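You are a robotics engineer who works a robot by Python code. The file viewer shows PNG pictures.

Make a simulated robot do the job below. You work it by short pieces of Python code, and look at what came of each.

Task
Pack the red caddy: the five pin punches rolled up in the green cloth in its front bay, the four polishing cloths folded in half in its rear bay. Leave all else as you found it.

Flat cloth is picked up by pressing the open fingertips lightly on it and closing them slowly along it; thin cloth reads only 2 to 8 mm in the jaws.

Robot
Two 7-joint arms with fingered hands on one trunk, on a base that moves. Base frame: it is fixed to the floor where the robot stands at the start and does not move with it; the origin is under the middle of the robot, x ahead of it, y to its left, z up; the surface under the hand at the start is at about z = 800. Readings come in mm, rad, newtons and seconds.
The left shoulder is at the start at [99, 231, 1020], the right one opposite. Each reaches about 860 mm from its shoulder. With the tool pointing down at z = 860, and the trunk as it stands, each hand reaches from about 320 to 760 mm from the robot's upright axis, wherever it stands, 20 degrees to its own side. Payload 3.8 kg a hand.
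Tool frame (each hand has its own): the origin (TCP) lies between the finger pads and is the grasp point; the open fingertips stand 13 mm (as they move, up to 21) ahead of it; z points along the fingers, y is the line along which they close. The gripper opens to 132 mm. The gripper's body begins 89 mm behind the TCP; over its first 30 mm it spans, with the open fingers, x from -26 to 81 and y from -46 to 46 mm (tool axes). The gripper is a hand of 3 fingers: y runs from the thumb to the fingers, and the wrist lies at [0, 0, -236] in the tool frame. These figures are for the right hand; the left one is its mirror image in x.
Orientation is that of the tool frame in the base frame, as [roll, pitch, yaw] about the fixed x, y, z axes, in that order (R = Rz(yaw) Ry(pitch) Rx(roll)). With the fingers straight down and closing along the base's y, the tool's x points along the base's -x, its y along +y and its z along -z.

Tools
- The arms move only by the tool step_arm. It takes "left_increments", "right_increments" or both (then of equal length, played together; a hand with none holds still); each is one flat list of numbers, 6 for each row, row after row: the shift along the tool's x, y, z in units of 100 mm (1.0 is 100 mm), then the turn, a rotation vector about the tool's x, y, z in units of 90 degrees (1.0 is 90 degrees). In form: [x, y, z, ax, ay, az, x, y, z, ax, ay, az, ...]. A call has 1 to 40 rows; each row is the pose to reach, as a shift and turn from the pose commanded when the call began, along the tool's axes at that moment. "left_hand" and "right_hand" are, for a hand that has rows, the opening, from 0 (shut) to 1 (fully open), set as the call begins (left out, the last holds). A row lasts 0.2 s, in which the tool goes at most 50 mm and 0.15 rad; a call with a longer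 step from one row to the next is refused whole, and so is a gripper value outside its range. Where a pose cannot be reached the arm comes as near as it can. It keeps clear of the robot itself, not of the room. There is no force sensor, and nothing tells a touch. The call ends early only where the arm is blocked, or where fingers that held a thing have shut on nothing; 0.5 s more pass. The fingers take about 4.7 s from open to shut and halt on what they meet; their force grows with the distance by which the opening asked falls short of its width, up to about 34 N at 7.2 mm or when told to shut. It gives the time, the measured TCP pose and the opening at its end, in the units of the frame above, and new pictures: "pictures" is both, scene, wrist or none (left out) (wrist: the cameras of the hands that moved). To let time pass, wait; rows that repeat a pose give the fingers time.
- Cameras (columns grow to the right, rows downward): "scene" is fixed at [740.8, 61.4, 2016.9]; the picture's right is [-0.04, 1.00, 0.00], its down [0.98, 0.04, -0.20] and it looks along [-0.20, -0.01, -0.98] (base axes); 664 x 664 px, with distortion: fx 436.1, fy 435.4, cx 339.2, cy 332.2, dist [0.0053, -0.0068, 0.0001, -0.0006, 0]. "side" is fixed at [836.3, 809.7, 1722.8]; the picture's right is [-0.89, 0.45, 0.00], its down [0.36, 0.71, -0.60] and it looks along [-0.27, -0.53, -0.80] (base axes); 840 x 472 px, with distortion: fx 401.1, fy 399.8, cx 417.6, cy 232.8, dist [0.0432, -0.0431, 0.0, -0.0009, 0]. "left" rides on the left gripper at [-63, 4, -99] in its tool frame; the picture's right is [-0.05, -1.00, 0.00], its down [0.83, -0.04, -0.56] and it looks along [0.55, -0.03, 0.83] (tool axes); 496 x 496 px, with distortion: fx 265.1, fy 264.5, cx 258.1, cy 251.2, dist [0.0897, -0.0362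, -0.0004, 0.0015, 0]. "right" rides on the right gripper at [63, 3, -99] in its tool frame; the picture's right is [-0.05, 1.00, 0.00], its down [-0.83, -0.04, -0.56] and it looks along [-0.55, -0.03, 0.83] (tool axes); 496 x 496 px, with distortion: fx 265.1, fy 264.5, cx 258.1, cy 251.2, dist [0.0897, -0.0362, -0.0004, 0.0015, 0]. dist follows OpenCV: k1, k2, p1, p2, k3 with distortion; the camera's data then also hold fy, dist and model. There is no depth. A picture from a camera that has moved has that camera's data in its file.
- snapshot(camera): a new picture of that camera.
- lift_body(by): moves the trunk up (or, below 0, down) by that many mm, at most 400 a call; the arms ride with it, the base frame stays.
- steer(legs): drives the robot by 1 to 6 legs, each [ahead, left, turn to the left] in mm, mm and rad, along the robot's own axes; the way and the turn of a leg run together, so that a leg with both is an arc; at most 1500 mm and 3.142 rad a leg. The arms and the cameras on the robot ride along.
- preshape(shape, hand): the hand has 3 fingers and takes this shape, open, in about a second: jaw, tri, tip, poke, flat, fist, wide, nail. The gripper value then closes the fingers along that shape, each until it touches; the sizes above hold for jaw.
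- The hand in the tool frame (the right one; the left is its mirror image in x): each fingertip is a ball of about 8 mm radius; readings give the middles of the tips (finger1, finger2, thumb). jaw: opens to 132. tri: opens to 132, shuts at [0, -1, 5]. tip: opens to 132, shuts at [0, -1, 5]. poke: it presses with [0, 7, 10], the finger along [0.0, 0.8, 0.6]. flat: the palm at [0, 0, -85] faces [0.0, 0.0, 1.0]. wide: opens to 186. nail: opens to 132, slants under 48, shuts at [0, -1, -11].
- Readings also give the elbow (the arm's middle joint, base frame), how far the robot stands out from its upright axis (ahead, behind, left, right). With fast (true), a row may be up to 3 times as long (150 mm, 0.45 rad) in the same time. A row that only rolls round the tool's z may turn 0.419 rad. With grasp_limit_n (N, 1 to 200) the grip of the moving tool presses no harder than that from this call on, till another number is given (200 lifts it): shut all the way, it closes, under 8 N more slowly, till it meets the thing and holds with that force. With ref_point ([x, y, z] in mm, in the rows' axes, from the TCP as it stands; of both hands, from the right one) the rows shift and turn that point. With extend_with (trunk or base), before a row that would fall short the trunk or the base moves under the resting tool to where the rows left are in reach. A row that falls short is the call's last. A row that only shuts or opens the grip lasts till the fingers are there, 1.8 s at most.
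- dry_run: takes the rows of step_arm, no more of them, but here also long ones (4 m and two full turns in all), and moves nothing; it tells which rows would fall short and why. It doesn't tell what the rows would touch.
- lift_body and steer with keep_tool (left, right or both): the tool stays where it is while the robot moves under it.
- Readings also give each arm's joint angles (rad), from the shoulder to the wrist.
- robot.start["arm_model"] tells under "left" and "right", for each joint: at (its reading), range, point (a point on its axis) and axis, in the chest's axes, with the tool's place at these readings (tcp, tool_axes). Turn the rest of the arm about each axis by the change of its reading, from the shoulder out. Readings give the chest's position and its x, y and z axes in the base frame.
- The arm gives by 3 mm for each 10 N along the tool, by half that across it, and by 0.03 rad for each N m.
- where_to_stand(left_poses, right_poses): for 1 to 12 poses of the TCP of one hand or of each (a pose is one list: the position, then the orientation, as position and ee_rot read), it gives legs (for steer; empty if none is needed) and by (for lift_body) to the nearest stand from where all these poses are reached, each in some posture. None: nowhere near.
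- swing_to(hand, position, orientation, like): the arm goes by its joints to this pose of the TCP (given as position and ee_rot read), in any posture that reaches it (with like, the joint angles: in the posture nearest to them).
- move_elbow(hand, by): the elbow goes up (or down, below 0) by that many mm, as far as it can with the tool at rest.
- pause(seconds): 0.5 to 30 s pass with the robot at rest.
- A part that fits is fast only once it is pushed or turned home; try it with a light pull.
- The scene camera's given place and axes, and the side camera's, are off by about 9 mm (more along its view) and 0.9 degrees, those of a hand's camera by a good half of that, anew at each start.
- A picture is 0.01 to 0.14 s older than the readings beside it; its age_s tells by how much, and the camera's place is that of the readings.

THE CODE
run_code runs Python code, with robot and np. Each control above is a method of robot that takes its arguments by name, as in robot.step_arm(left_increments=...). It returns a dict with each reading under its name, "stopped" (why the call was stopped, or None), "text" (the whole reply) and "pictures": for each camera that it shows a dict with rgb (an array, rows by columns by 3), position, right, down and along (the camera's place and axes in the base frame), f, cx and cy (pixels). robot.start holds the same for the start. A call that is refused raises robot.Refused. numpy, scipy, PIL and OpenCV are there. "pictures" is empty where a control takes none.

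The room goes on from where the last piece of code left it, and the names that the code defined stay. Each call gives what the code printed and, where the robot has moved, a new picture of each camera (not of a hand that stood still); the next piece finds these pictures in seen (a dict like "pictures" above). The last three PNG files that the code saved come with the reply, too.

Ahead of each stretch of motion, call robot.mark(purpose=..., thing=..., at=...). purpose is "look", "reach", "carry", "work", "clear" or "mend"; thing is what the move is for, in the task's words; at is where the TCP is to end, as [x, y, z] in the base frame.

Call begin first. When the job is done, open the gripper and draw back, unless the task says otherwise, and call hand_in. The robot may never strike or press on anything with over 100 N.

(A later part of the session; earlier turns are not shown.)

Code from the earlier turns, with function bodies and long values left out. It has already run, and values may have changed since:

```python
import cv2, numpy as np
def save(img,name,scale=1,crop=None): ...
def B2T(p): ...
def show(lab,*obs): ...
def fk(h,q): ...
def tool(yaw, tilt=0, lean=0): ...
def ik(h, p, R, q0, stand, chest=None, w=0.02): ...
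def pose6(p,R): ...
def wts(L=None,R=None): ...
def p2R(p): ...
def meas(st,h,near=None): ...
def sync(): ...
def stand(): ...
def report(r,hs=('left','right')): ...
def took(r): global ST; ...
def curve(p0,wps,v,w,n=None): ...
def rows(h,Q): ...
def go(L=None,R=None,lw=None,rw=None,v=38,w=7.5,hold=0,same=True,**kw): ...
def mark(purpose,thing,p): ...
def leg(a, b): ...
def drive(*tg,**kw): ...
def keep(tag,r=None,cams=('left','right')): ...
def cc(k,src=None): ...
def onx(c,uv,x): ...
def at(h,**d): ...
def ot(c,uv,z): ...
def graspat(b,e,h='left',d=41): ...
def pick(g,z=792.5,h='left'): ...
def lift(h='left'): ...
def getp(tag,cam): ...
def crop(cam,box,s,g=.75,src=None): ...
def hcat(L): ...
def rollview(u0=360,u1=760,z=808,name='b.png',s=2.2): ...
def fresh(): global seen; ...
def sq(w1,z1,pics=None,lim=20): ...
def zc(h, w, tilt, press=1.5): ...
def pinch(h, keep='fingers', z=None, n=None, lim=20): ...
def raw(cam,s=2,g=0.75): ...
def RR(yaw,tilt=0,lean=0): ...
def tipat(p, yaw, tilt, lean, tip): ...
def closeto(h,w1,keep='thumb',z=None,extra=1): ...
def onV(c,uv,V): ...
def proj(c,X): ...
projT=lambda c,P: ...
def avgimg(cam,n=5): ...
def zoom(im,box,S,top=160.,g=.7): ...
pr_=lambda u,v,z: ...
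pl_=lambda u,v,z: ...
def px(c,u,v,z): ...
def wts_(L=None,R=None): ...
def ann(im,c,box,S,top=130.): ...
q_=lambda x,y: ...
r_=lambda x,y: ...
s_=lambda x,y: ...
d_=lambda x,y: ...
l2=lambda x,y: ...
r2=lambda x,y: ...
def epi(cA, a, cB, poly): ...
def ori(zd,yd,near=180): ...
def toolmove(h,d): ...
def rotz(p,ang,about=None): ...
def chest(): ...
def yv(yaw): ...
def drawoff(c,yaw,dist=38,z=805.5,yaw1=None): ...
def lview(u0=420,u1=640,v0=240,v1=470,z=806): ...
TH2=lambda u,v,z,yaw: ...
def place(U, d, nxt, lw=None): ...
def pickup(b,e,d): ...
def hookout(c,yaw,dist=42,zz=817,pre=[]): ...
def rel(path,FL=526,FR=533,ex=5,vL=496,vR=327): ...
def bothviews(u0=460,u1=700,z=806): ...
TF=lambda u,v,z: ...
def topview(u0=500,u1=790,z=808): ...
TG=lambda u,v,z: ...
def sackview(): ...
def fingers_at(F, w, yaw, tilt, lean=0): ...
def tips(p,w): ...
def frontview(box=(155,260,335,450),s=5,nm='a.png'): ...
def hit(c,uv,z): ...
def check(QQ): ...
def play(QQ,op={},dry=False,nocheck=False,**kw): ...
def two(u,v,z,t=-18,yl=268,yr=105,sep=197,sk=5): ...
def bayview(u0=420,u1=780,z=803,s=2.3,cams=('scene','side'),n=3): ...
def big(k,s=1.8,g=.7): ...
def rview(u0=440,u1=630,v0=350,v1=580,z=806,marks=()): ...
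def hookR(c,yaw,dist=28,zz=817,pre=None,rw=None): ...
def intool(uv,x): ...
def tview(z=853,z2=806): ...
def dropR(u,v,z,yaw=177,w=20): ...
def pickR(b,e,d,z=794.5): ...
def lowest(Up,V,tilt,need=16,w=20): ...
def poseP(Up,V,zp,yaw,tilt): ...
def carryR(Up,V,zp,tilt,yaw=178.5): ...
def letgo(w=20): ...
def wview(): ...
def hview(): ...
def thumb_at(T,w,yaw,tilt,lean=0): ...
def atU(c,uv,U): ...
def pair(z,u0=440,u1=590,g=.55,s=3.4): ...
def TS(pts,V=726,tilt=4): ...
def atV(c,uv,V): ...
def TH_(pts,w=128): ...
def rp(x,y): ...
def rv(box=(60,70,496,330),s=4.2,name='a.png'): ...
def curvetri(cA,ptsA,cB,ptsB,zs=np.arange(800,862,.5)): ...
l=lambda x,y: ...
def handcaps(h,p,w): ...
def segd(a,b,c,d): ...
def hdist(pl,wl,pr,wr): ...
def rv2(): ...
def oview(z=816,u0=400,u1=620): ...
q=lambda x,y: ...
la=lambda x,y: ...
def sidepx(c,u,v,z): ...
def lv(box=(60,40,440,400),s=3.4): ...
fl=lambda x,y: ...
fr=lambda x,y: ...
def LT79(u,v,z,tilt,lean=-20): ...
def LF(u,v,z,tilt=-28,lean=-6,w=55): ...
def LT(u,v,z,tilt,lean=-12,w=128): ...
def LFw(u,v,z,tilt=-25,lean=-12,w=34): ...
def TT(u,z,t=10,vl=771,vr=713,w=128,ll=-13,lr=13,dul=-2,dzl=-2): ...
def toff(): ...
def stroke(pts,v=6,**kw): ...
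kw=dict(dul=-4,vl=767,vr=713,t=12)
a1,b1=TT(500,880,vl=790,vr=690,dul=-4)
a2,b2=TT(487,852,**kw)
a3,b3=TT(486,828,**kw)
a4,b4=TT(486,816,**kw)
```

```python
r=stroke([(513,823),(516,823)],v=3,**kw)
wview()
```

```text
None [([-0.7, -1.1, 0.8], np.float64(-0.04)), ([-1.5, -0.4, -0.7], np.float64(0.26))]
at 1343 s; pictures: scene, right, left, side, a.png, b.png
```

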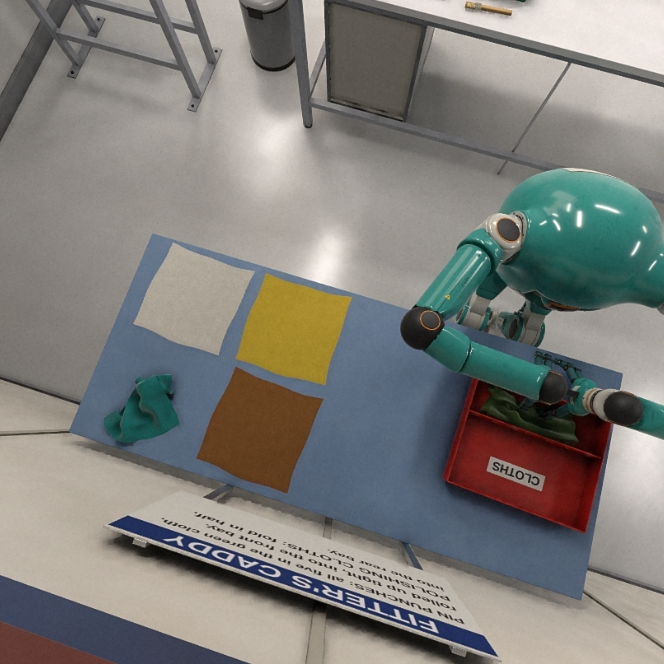

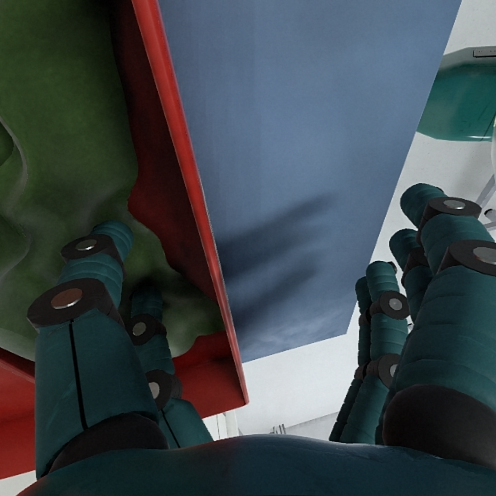

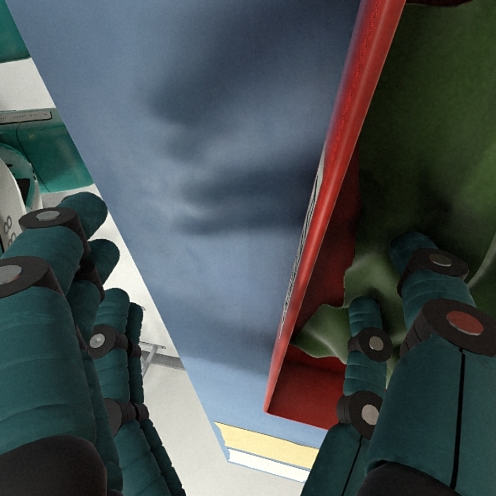

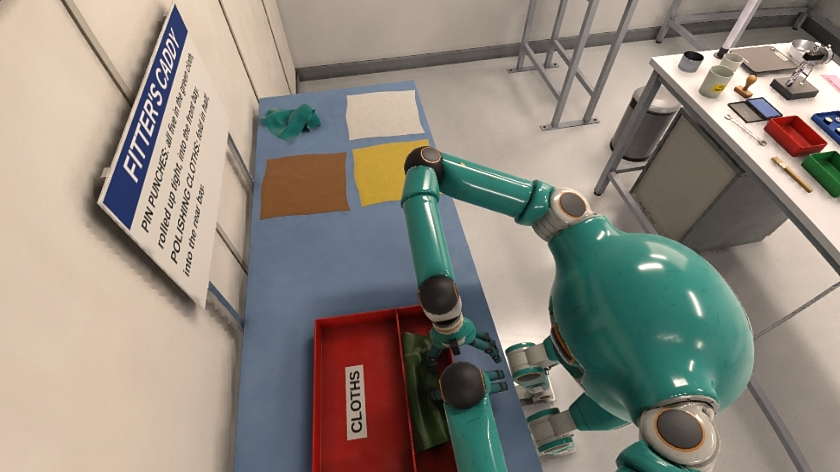

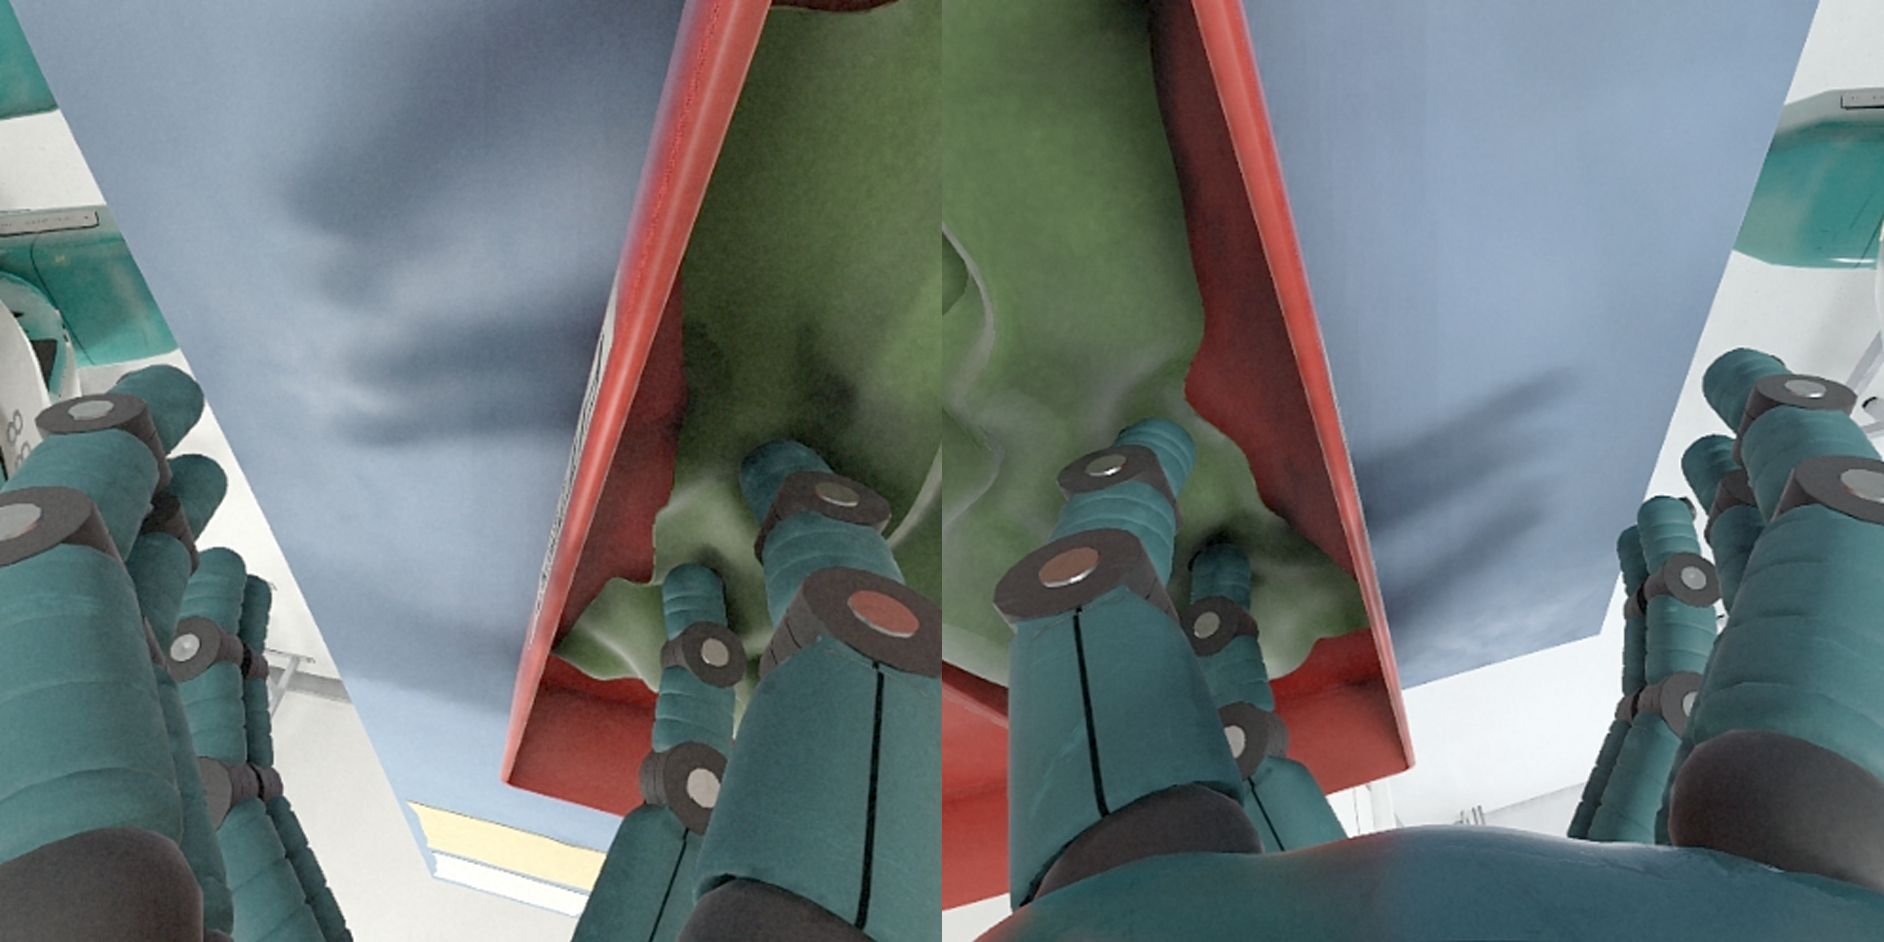

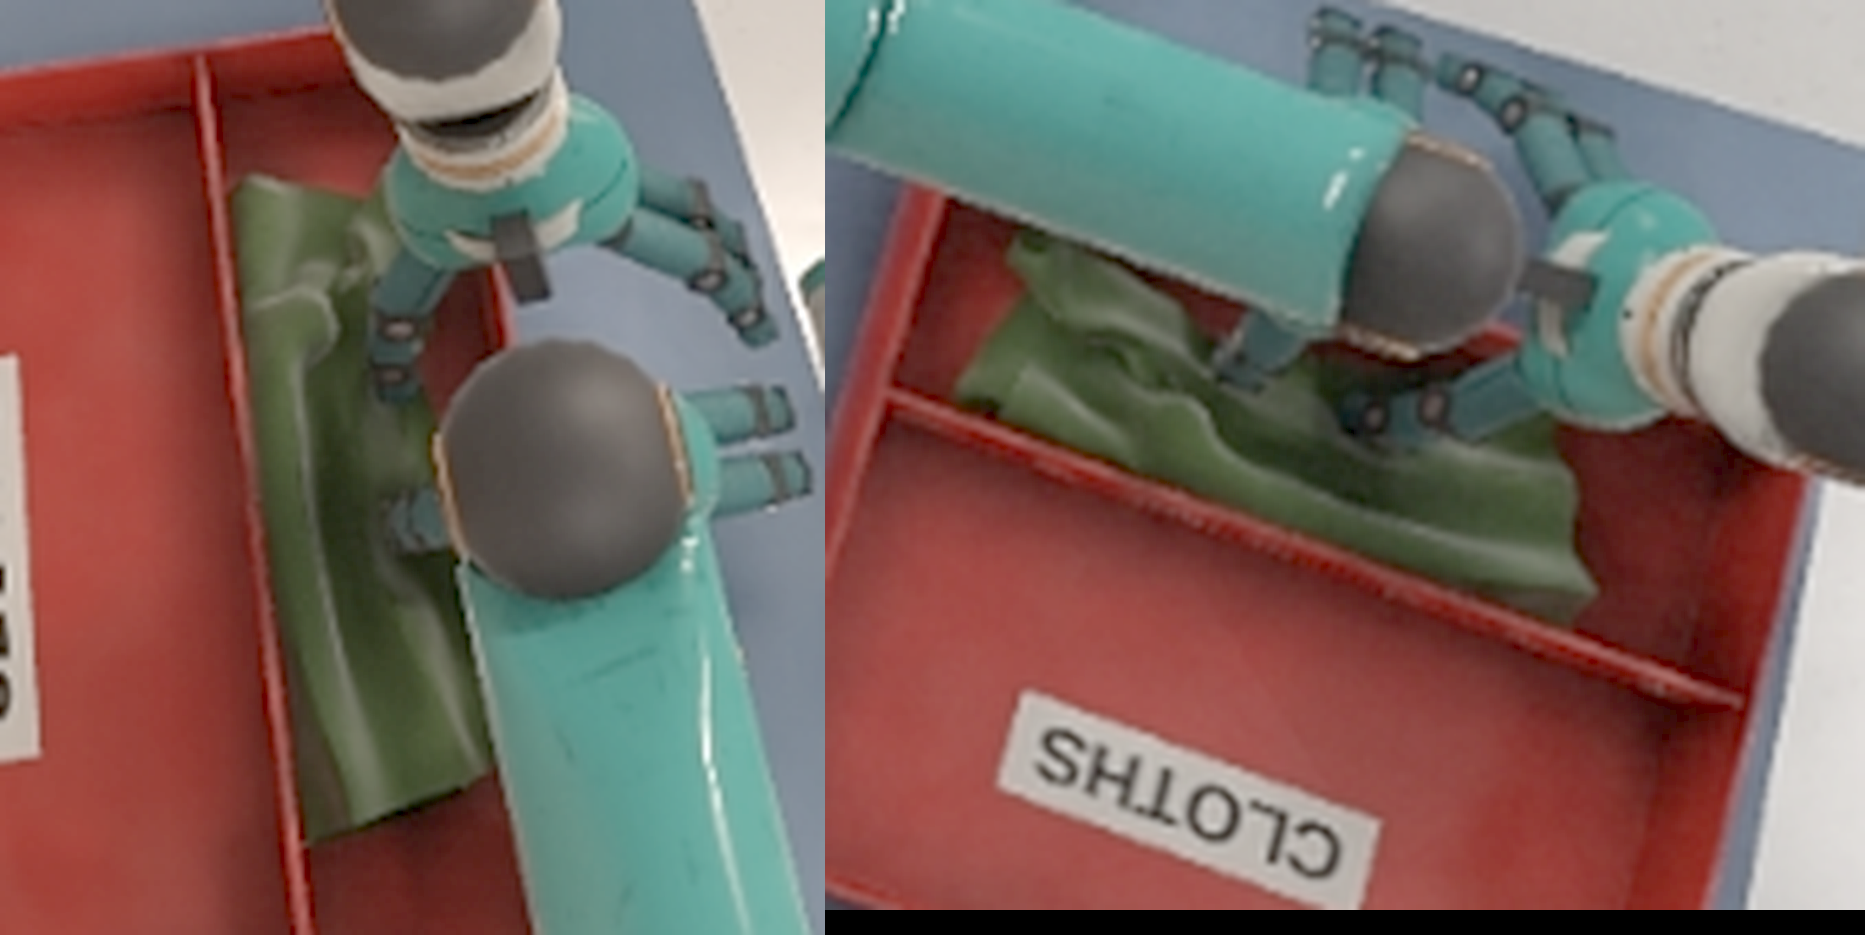

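```python
mark('clear','rolled green cloth',(440,660,905))
a1,b1=TT(504,826,**kw); a2,b2=TT(498,858,vl=778,vr=704,dul=-4,t=12); a3,b3=TT(520,895,vl=835,vr=650,dul=-2,ll=-10,lr=10)
r=go(L=[a1,a2,a3],R=[b1,b2,b3],v=20)
fresh(); oview(820,440,620)
L8=avgimg('left',6).astype(np.uint8); R8=avgimg('right',6).astype(np.uint8); src={'left':{'rgb':L8},'right':{'rgb':R8}}
save(hcat([crop('left',(256,90,496,370),3.9,g=.5,src=src),crop('right',(0,85,250,365),3.9,g=.5,src=src)]),'a.png')
```

```text
t 1344.9 stopped None
  left [448.5 837.8 909.4 177.2  10.2 -10.2] off [ 0.8 -1.6  0.7  0.2  0.2 -0.2] w 127.1 tips [[-12.0, 71.7, 5.9], [11.8, 72.6, 4.6], [0.2, -73.7, 3.9]]
  right [451.5 652.4 911.5 177.1   9.7  10.1] off [ 1.5 -0.7 -0.5  0.1 -0.3  0.1] w 127.4 tips [[11.4, 72.0, 4.9], [-12.1, 72.3, 4.9], [0.6, -72.9, 3.8]]
at 1345 s; pictures: scene, right, left, side, b.png, a.png
```

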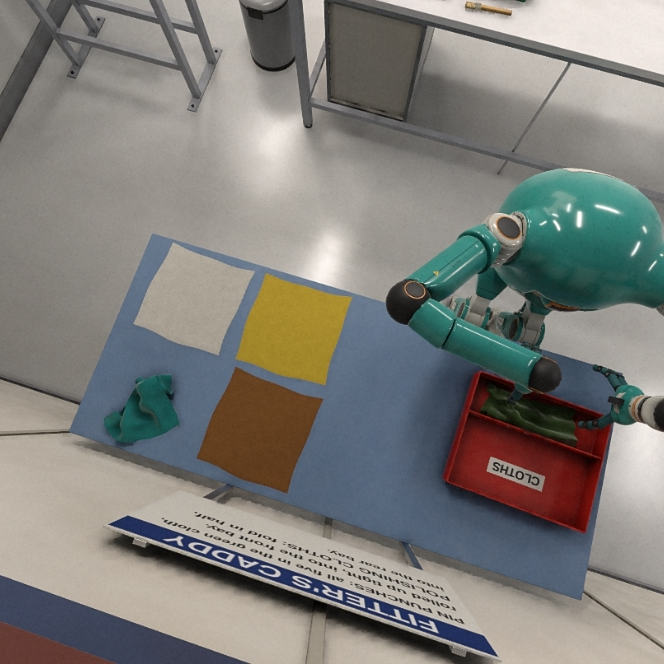

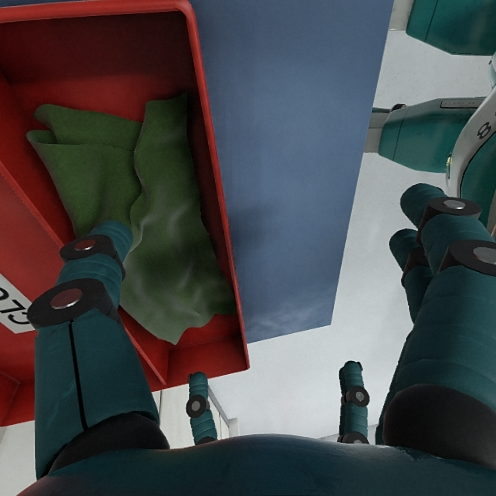

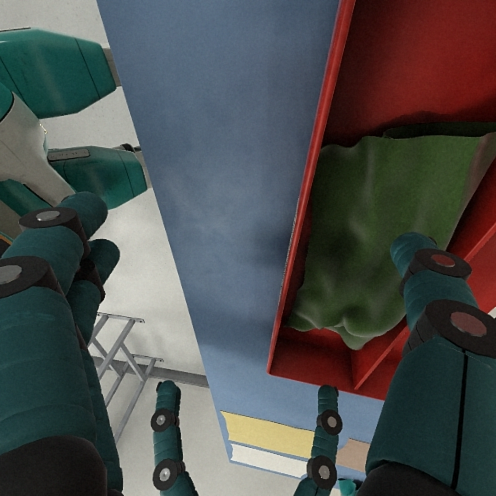

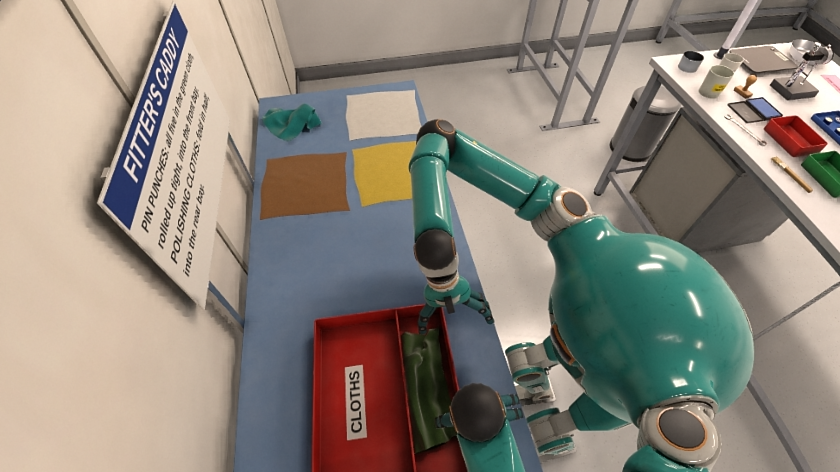

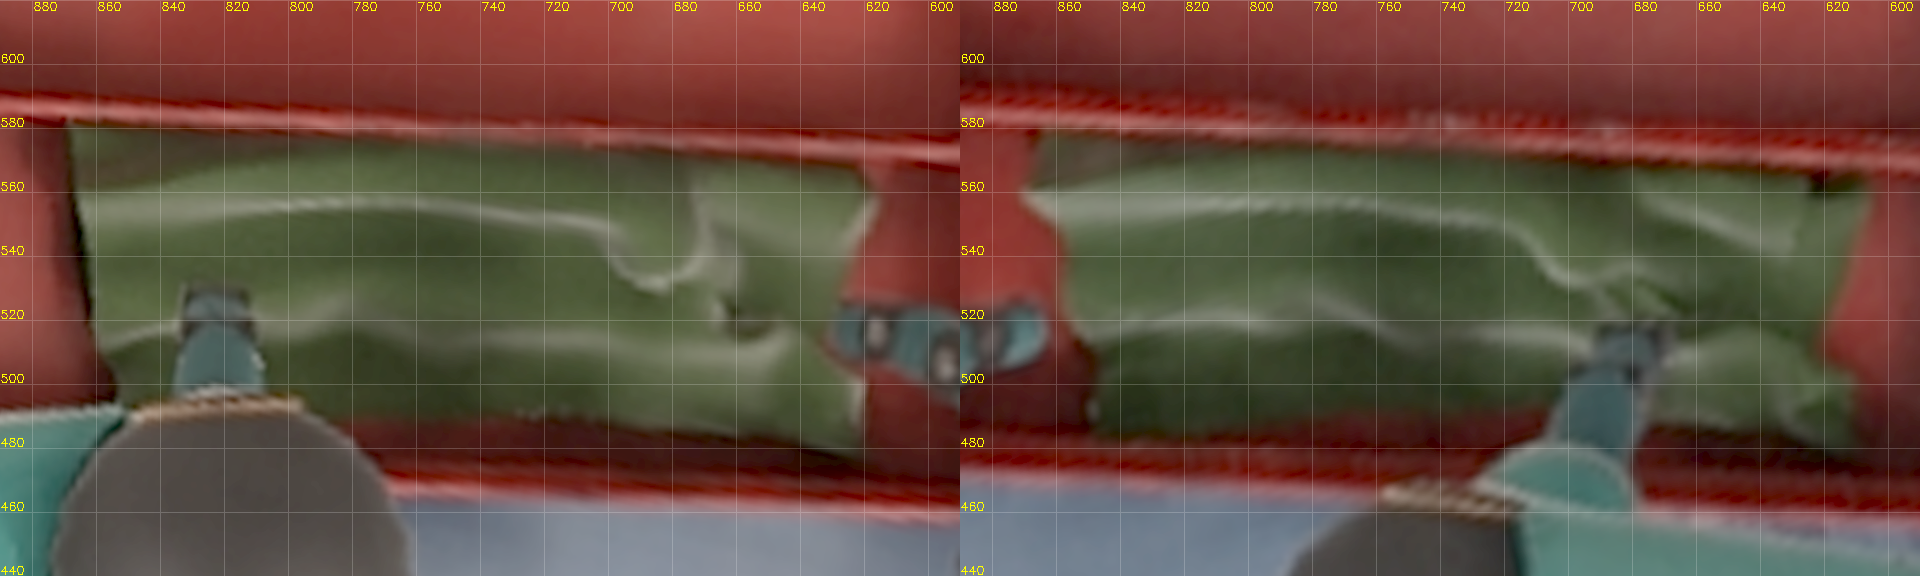

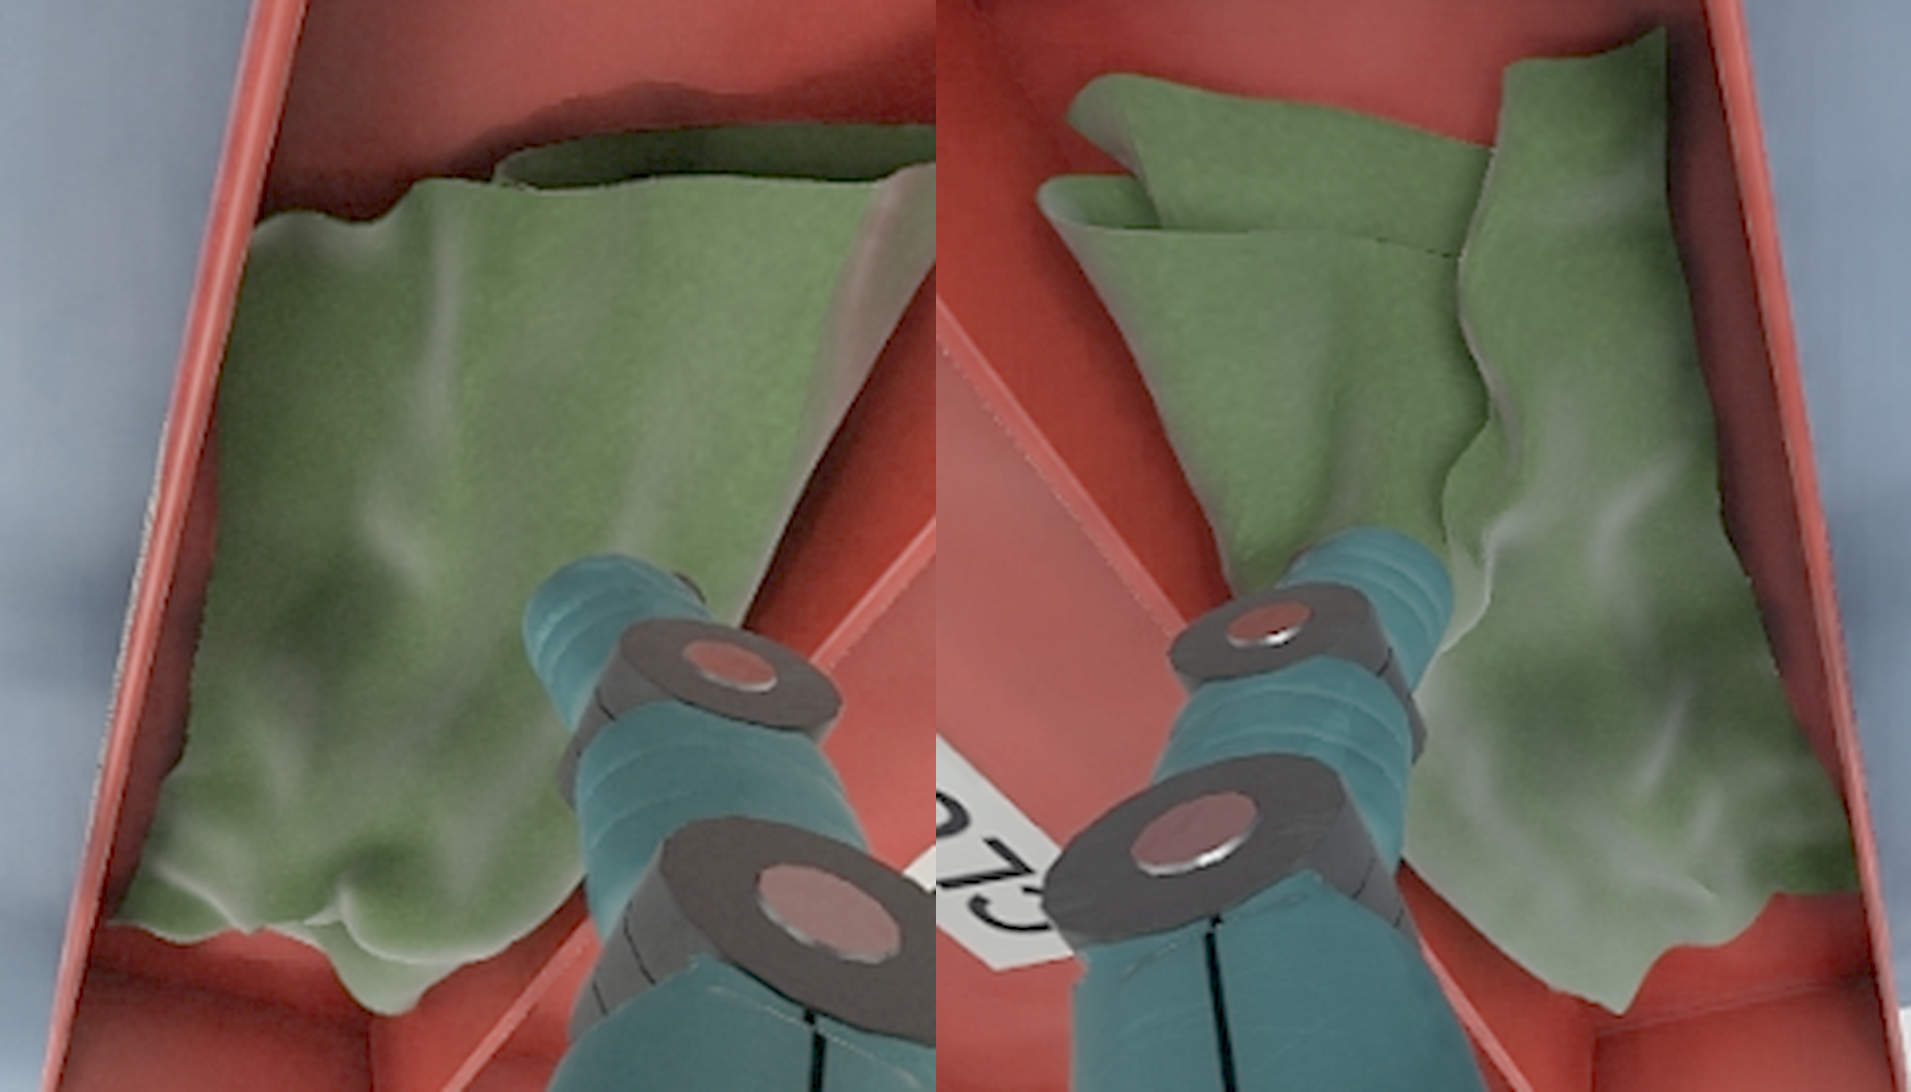

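```python
c=cc('left')
print([np.round(ot(c,(256+x/3.9,90+y/3.9),z),0).tolist() for x,y,z in [(500,180,812),(700,135,803),(900,125,803),(700,178,822),(260,230,805)]])
def TE(du,zl,zr,t=8):
    return thumb_at((546+du,853,zl),128,177,t,-5), thumb_at((545+du,646,zr),128,177,t,5)
a1,b1=TE(0,860,860); a2,b2=TE(0,832,832); a3,b3=TE(0,821,821)
mark('reach','rolled green cloth',b3[:3])
r=go(L=[a1,a2,a3],R=[b1,b2,b3],v=14,quiet=True); print(toff())
wview()
```

```text
[[512.0, 853.0, 812.0], [541.0, 858.0, 803.0], [567.0, 860.0, 803.0], [536.0, 858.0, 822.0], [477.0, 840.0, 805.0]]
[([0.1, -2.0, 0.6], np.float64(-0.05)), ([1.0, -0.6, -1.1], np.float64(0.24))]
at 1347 s; pictures: scene, right, left, side, a.png, b.png
```

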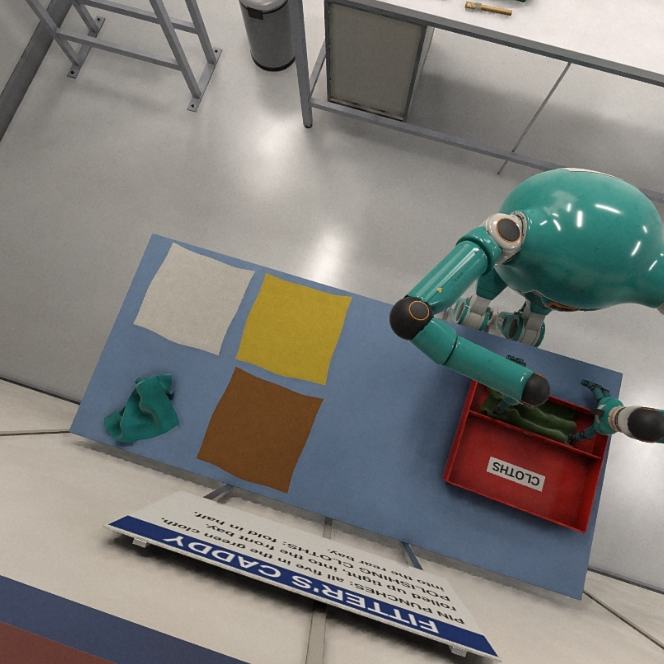

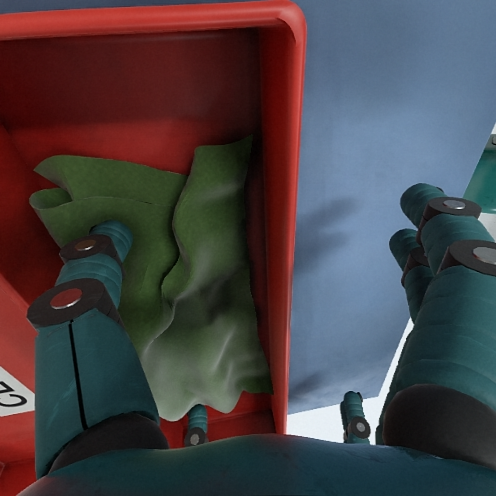

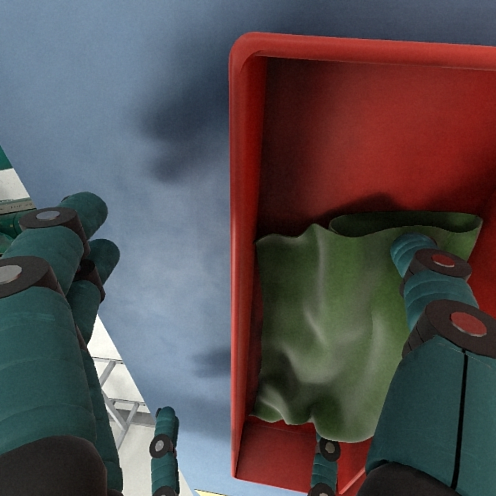

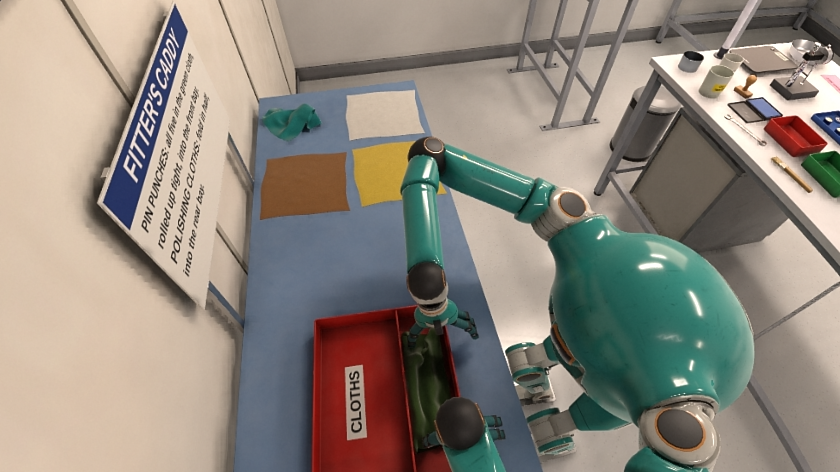

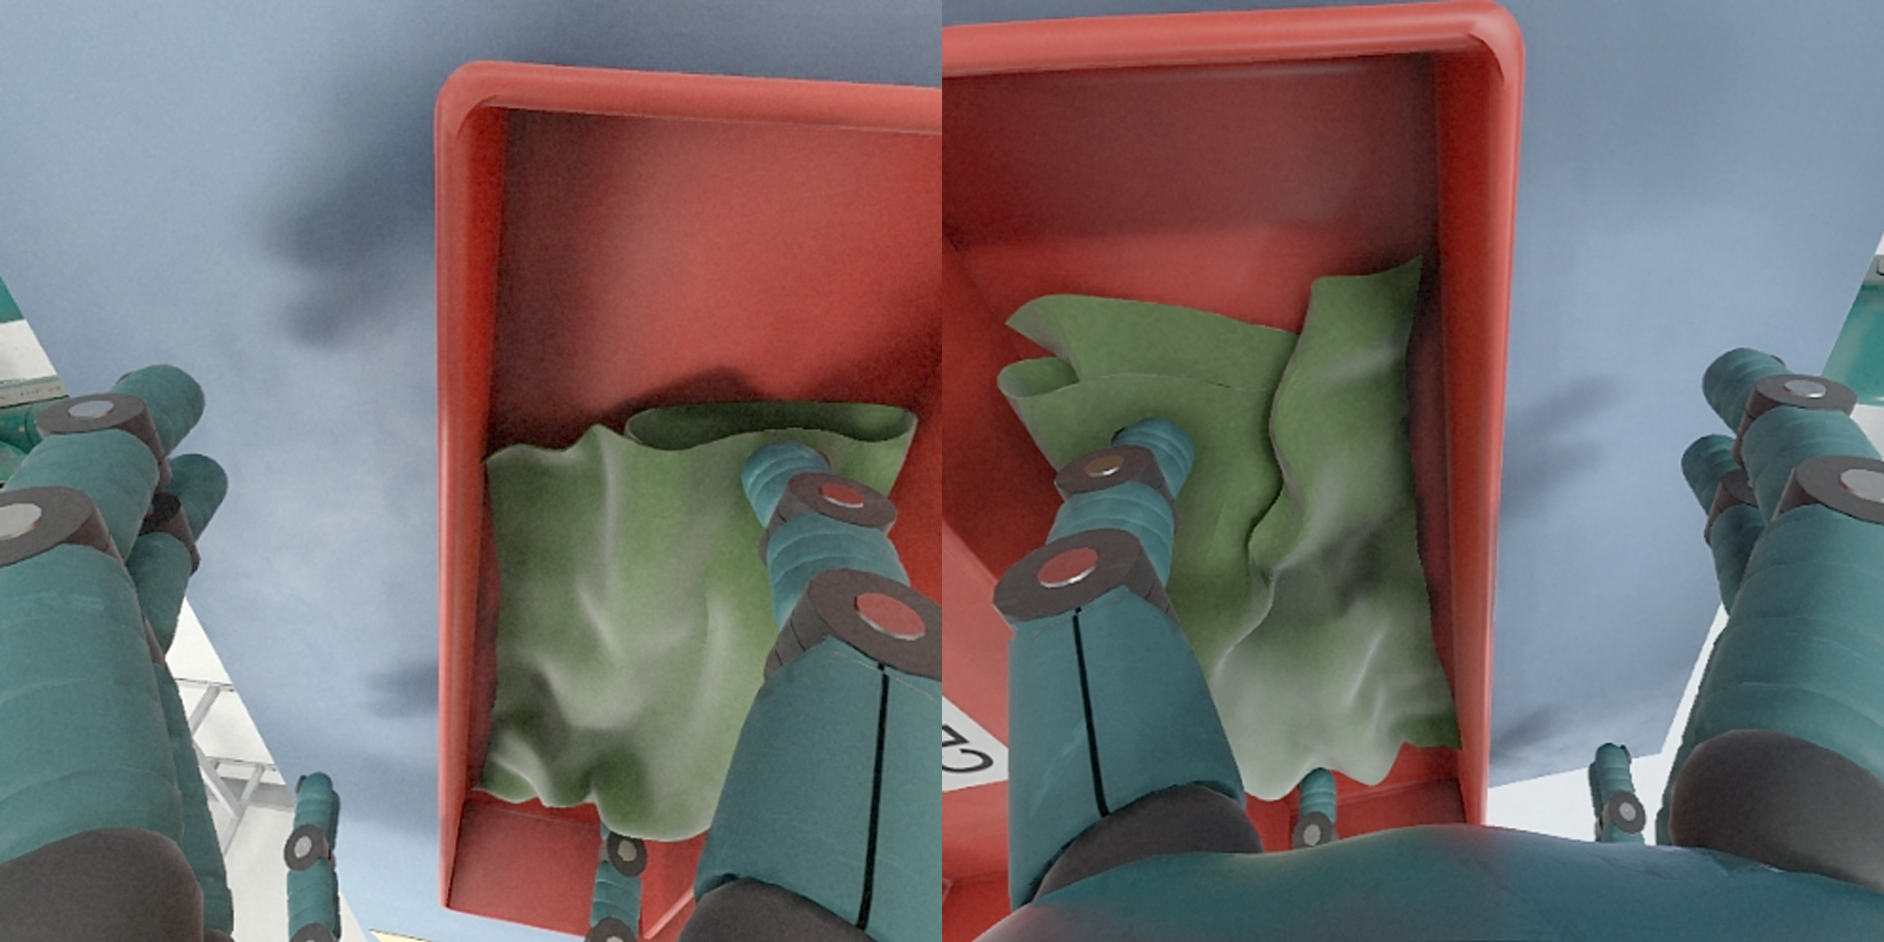

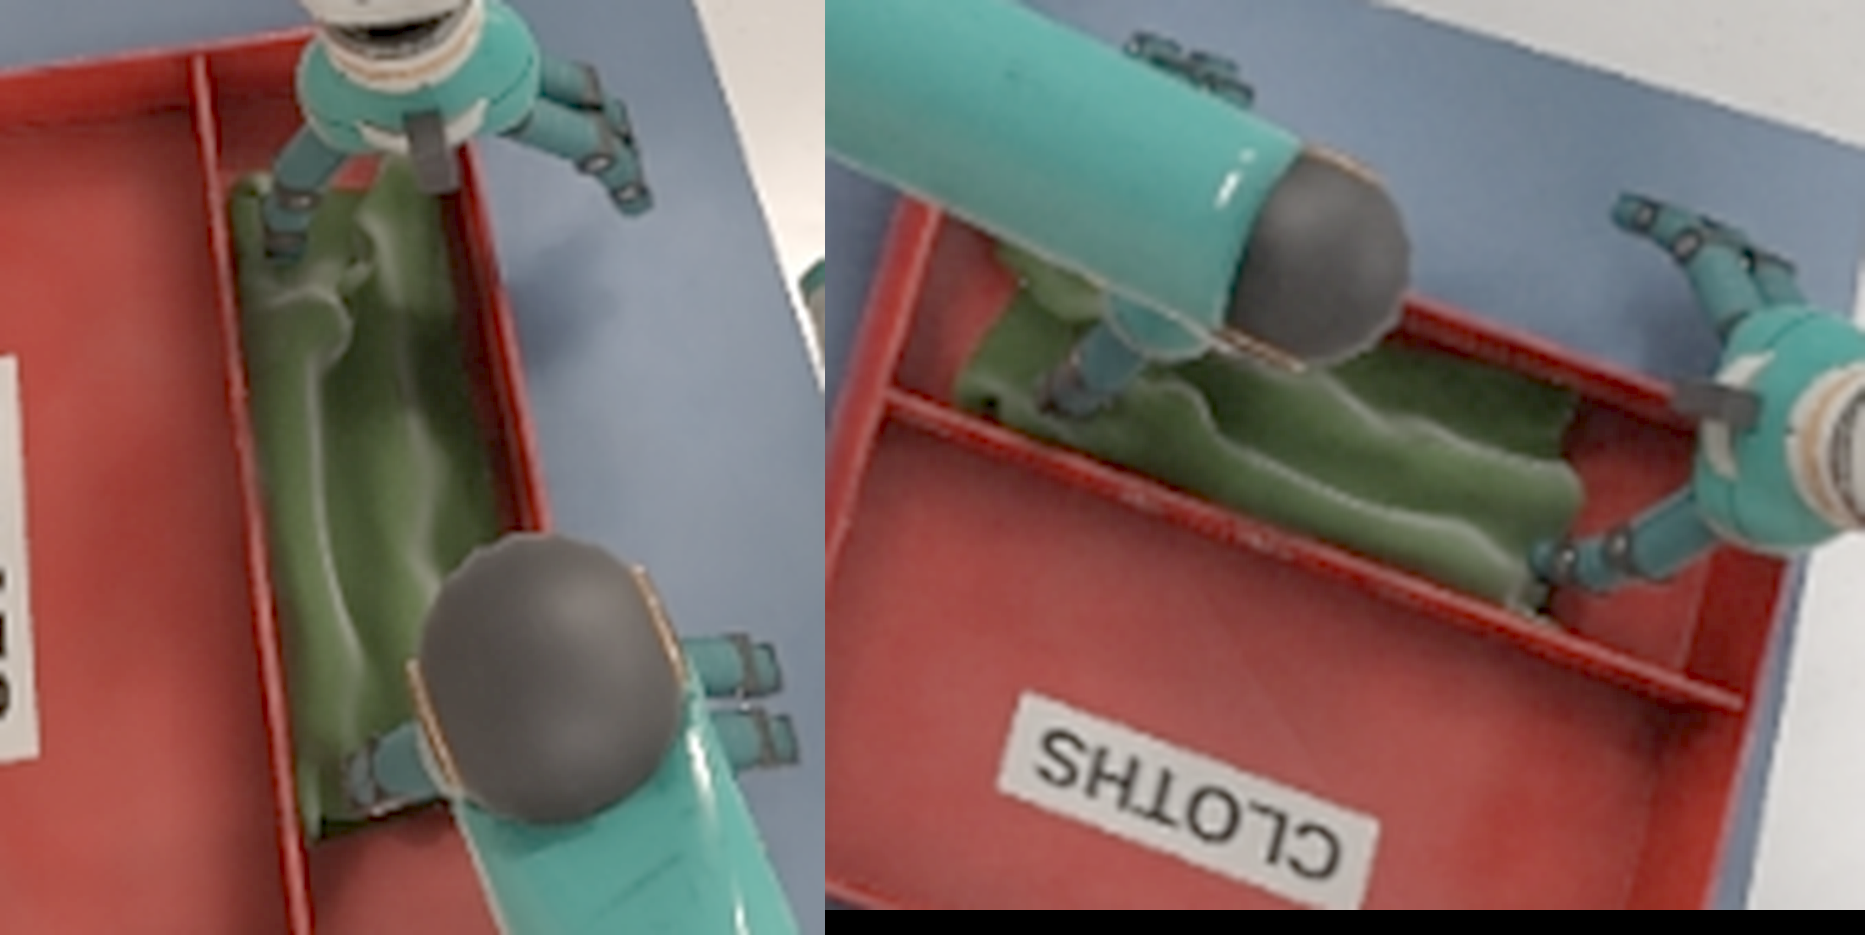

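```python
def TE(du,zl,zr,t=8):
    return thumb_at((546+du,850,zl),128,177,t,-5), thumb_at((545+du,648,zr),128,177,t,5)
a,b=TE(0,814,817)
r=go(L=[a],R=[b],v=4,quiet=True); print(toff())
```

```text
[([0.4, -0.9, 0.7], np.float64(-0.17)), ([0.3, -0.3, -0.5], np.float64(0.24))]
at 1348 s; pictures: scene, right, left, side
```

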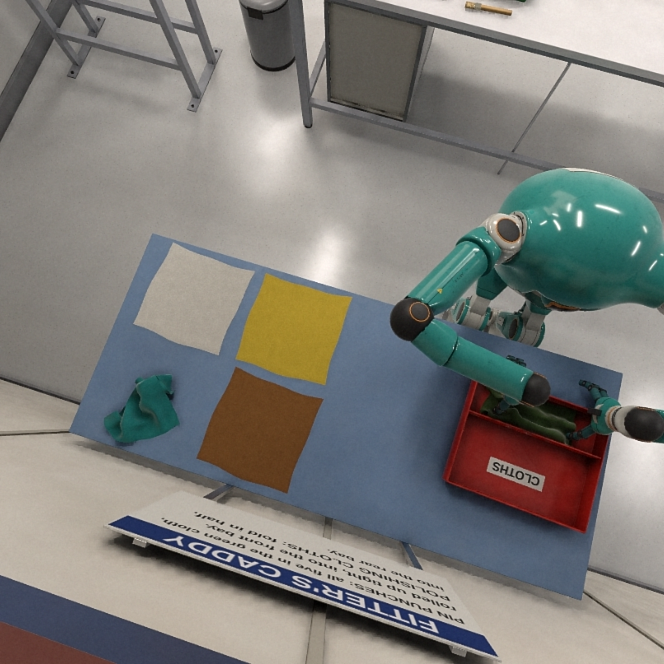

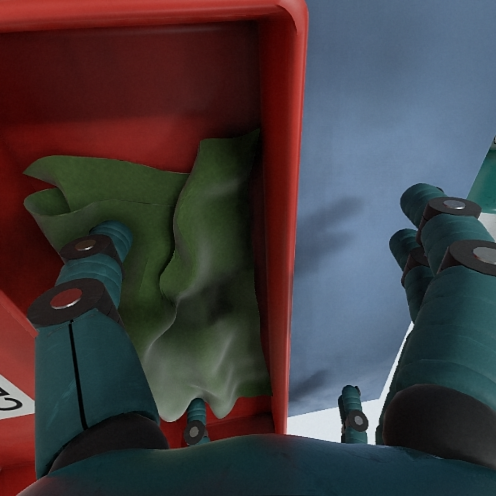

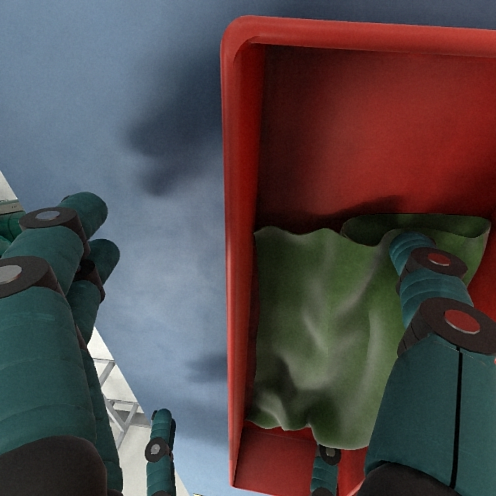

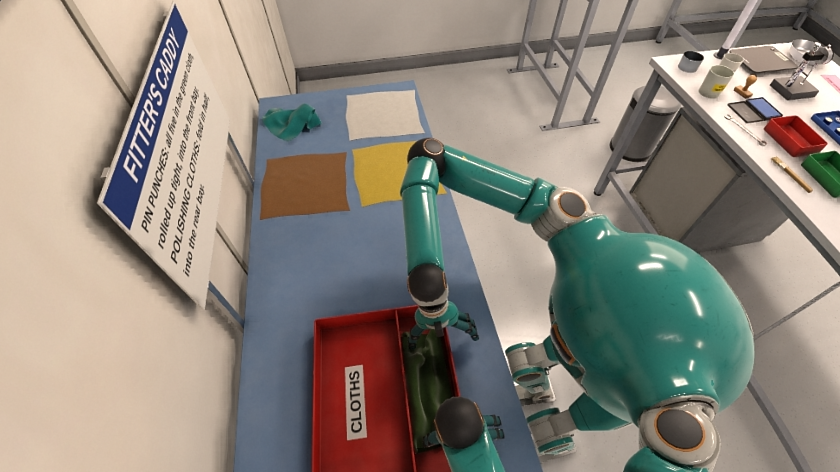

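```python
a,b=TE(0,811,813.5)
r=go(L=[a],R=[b],v=4,quiet=True); print(toff())
mark('work','rolled green cloth',TE(-42,811,813.5)[1][:3])
a,b=TE(-20,811,813.5)
r=go(L=[a],R=[b],v=4,quiet=True); print(toff())
wview()
```

```text
[([0.3, -1.8, 2.8], np.float64(-0.4)), ([0.6, -0.4, 0.9], np.float64(-0.39))]
[([0.8, -1.4, 2.4], np.float64(-0.46)), ([1.9, -0.5, 0.6], np.float64(-0.46))]
at 1351 s; pictures: scene, right, left, side, a.png, b.png
```

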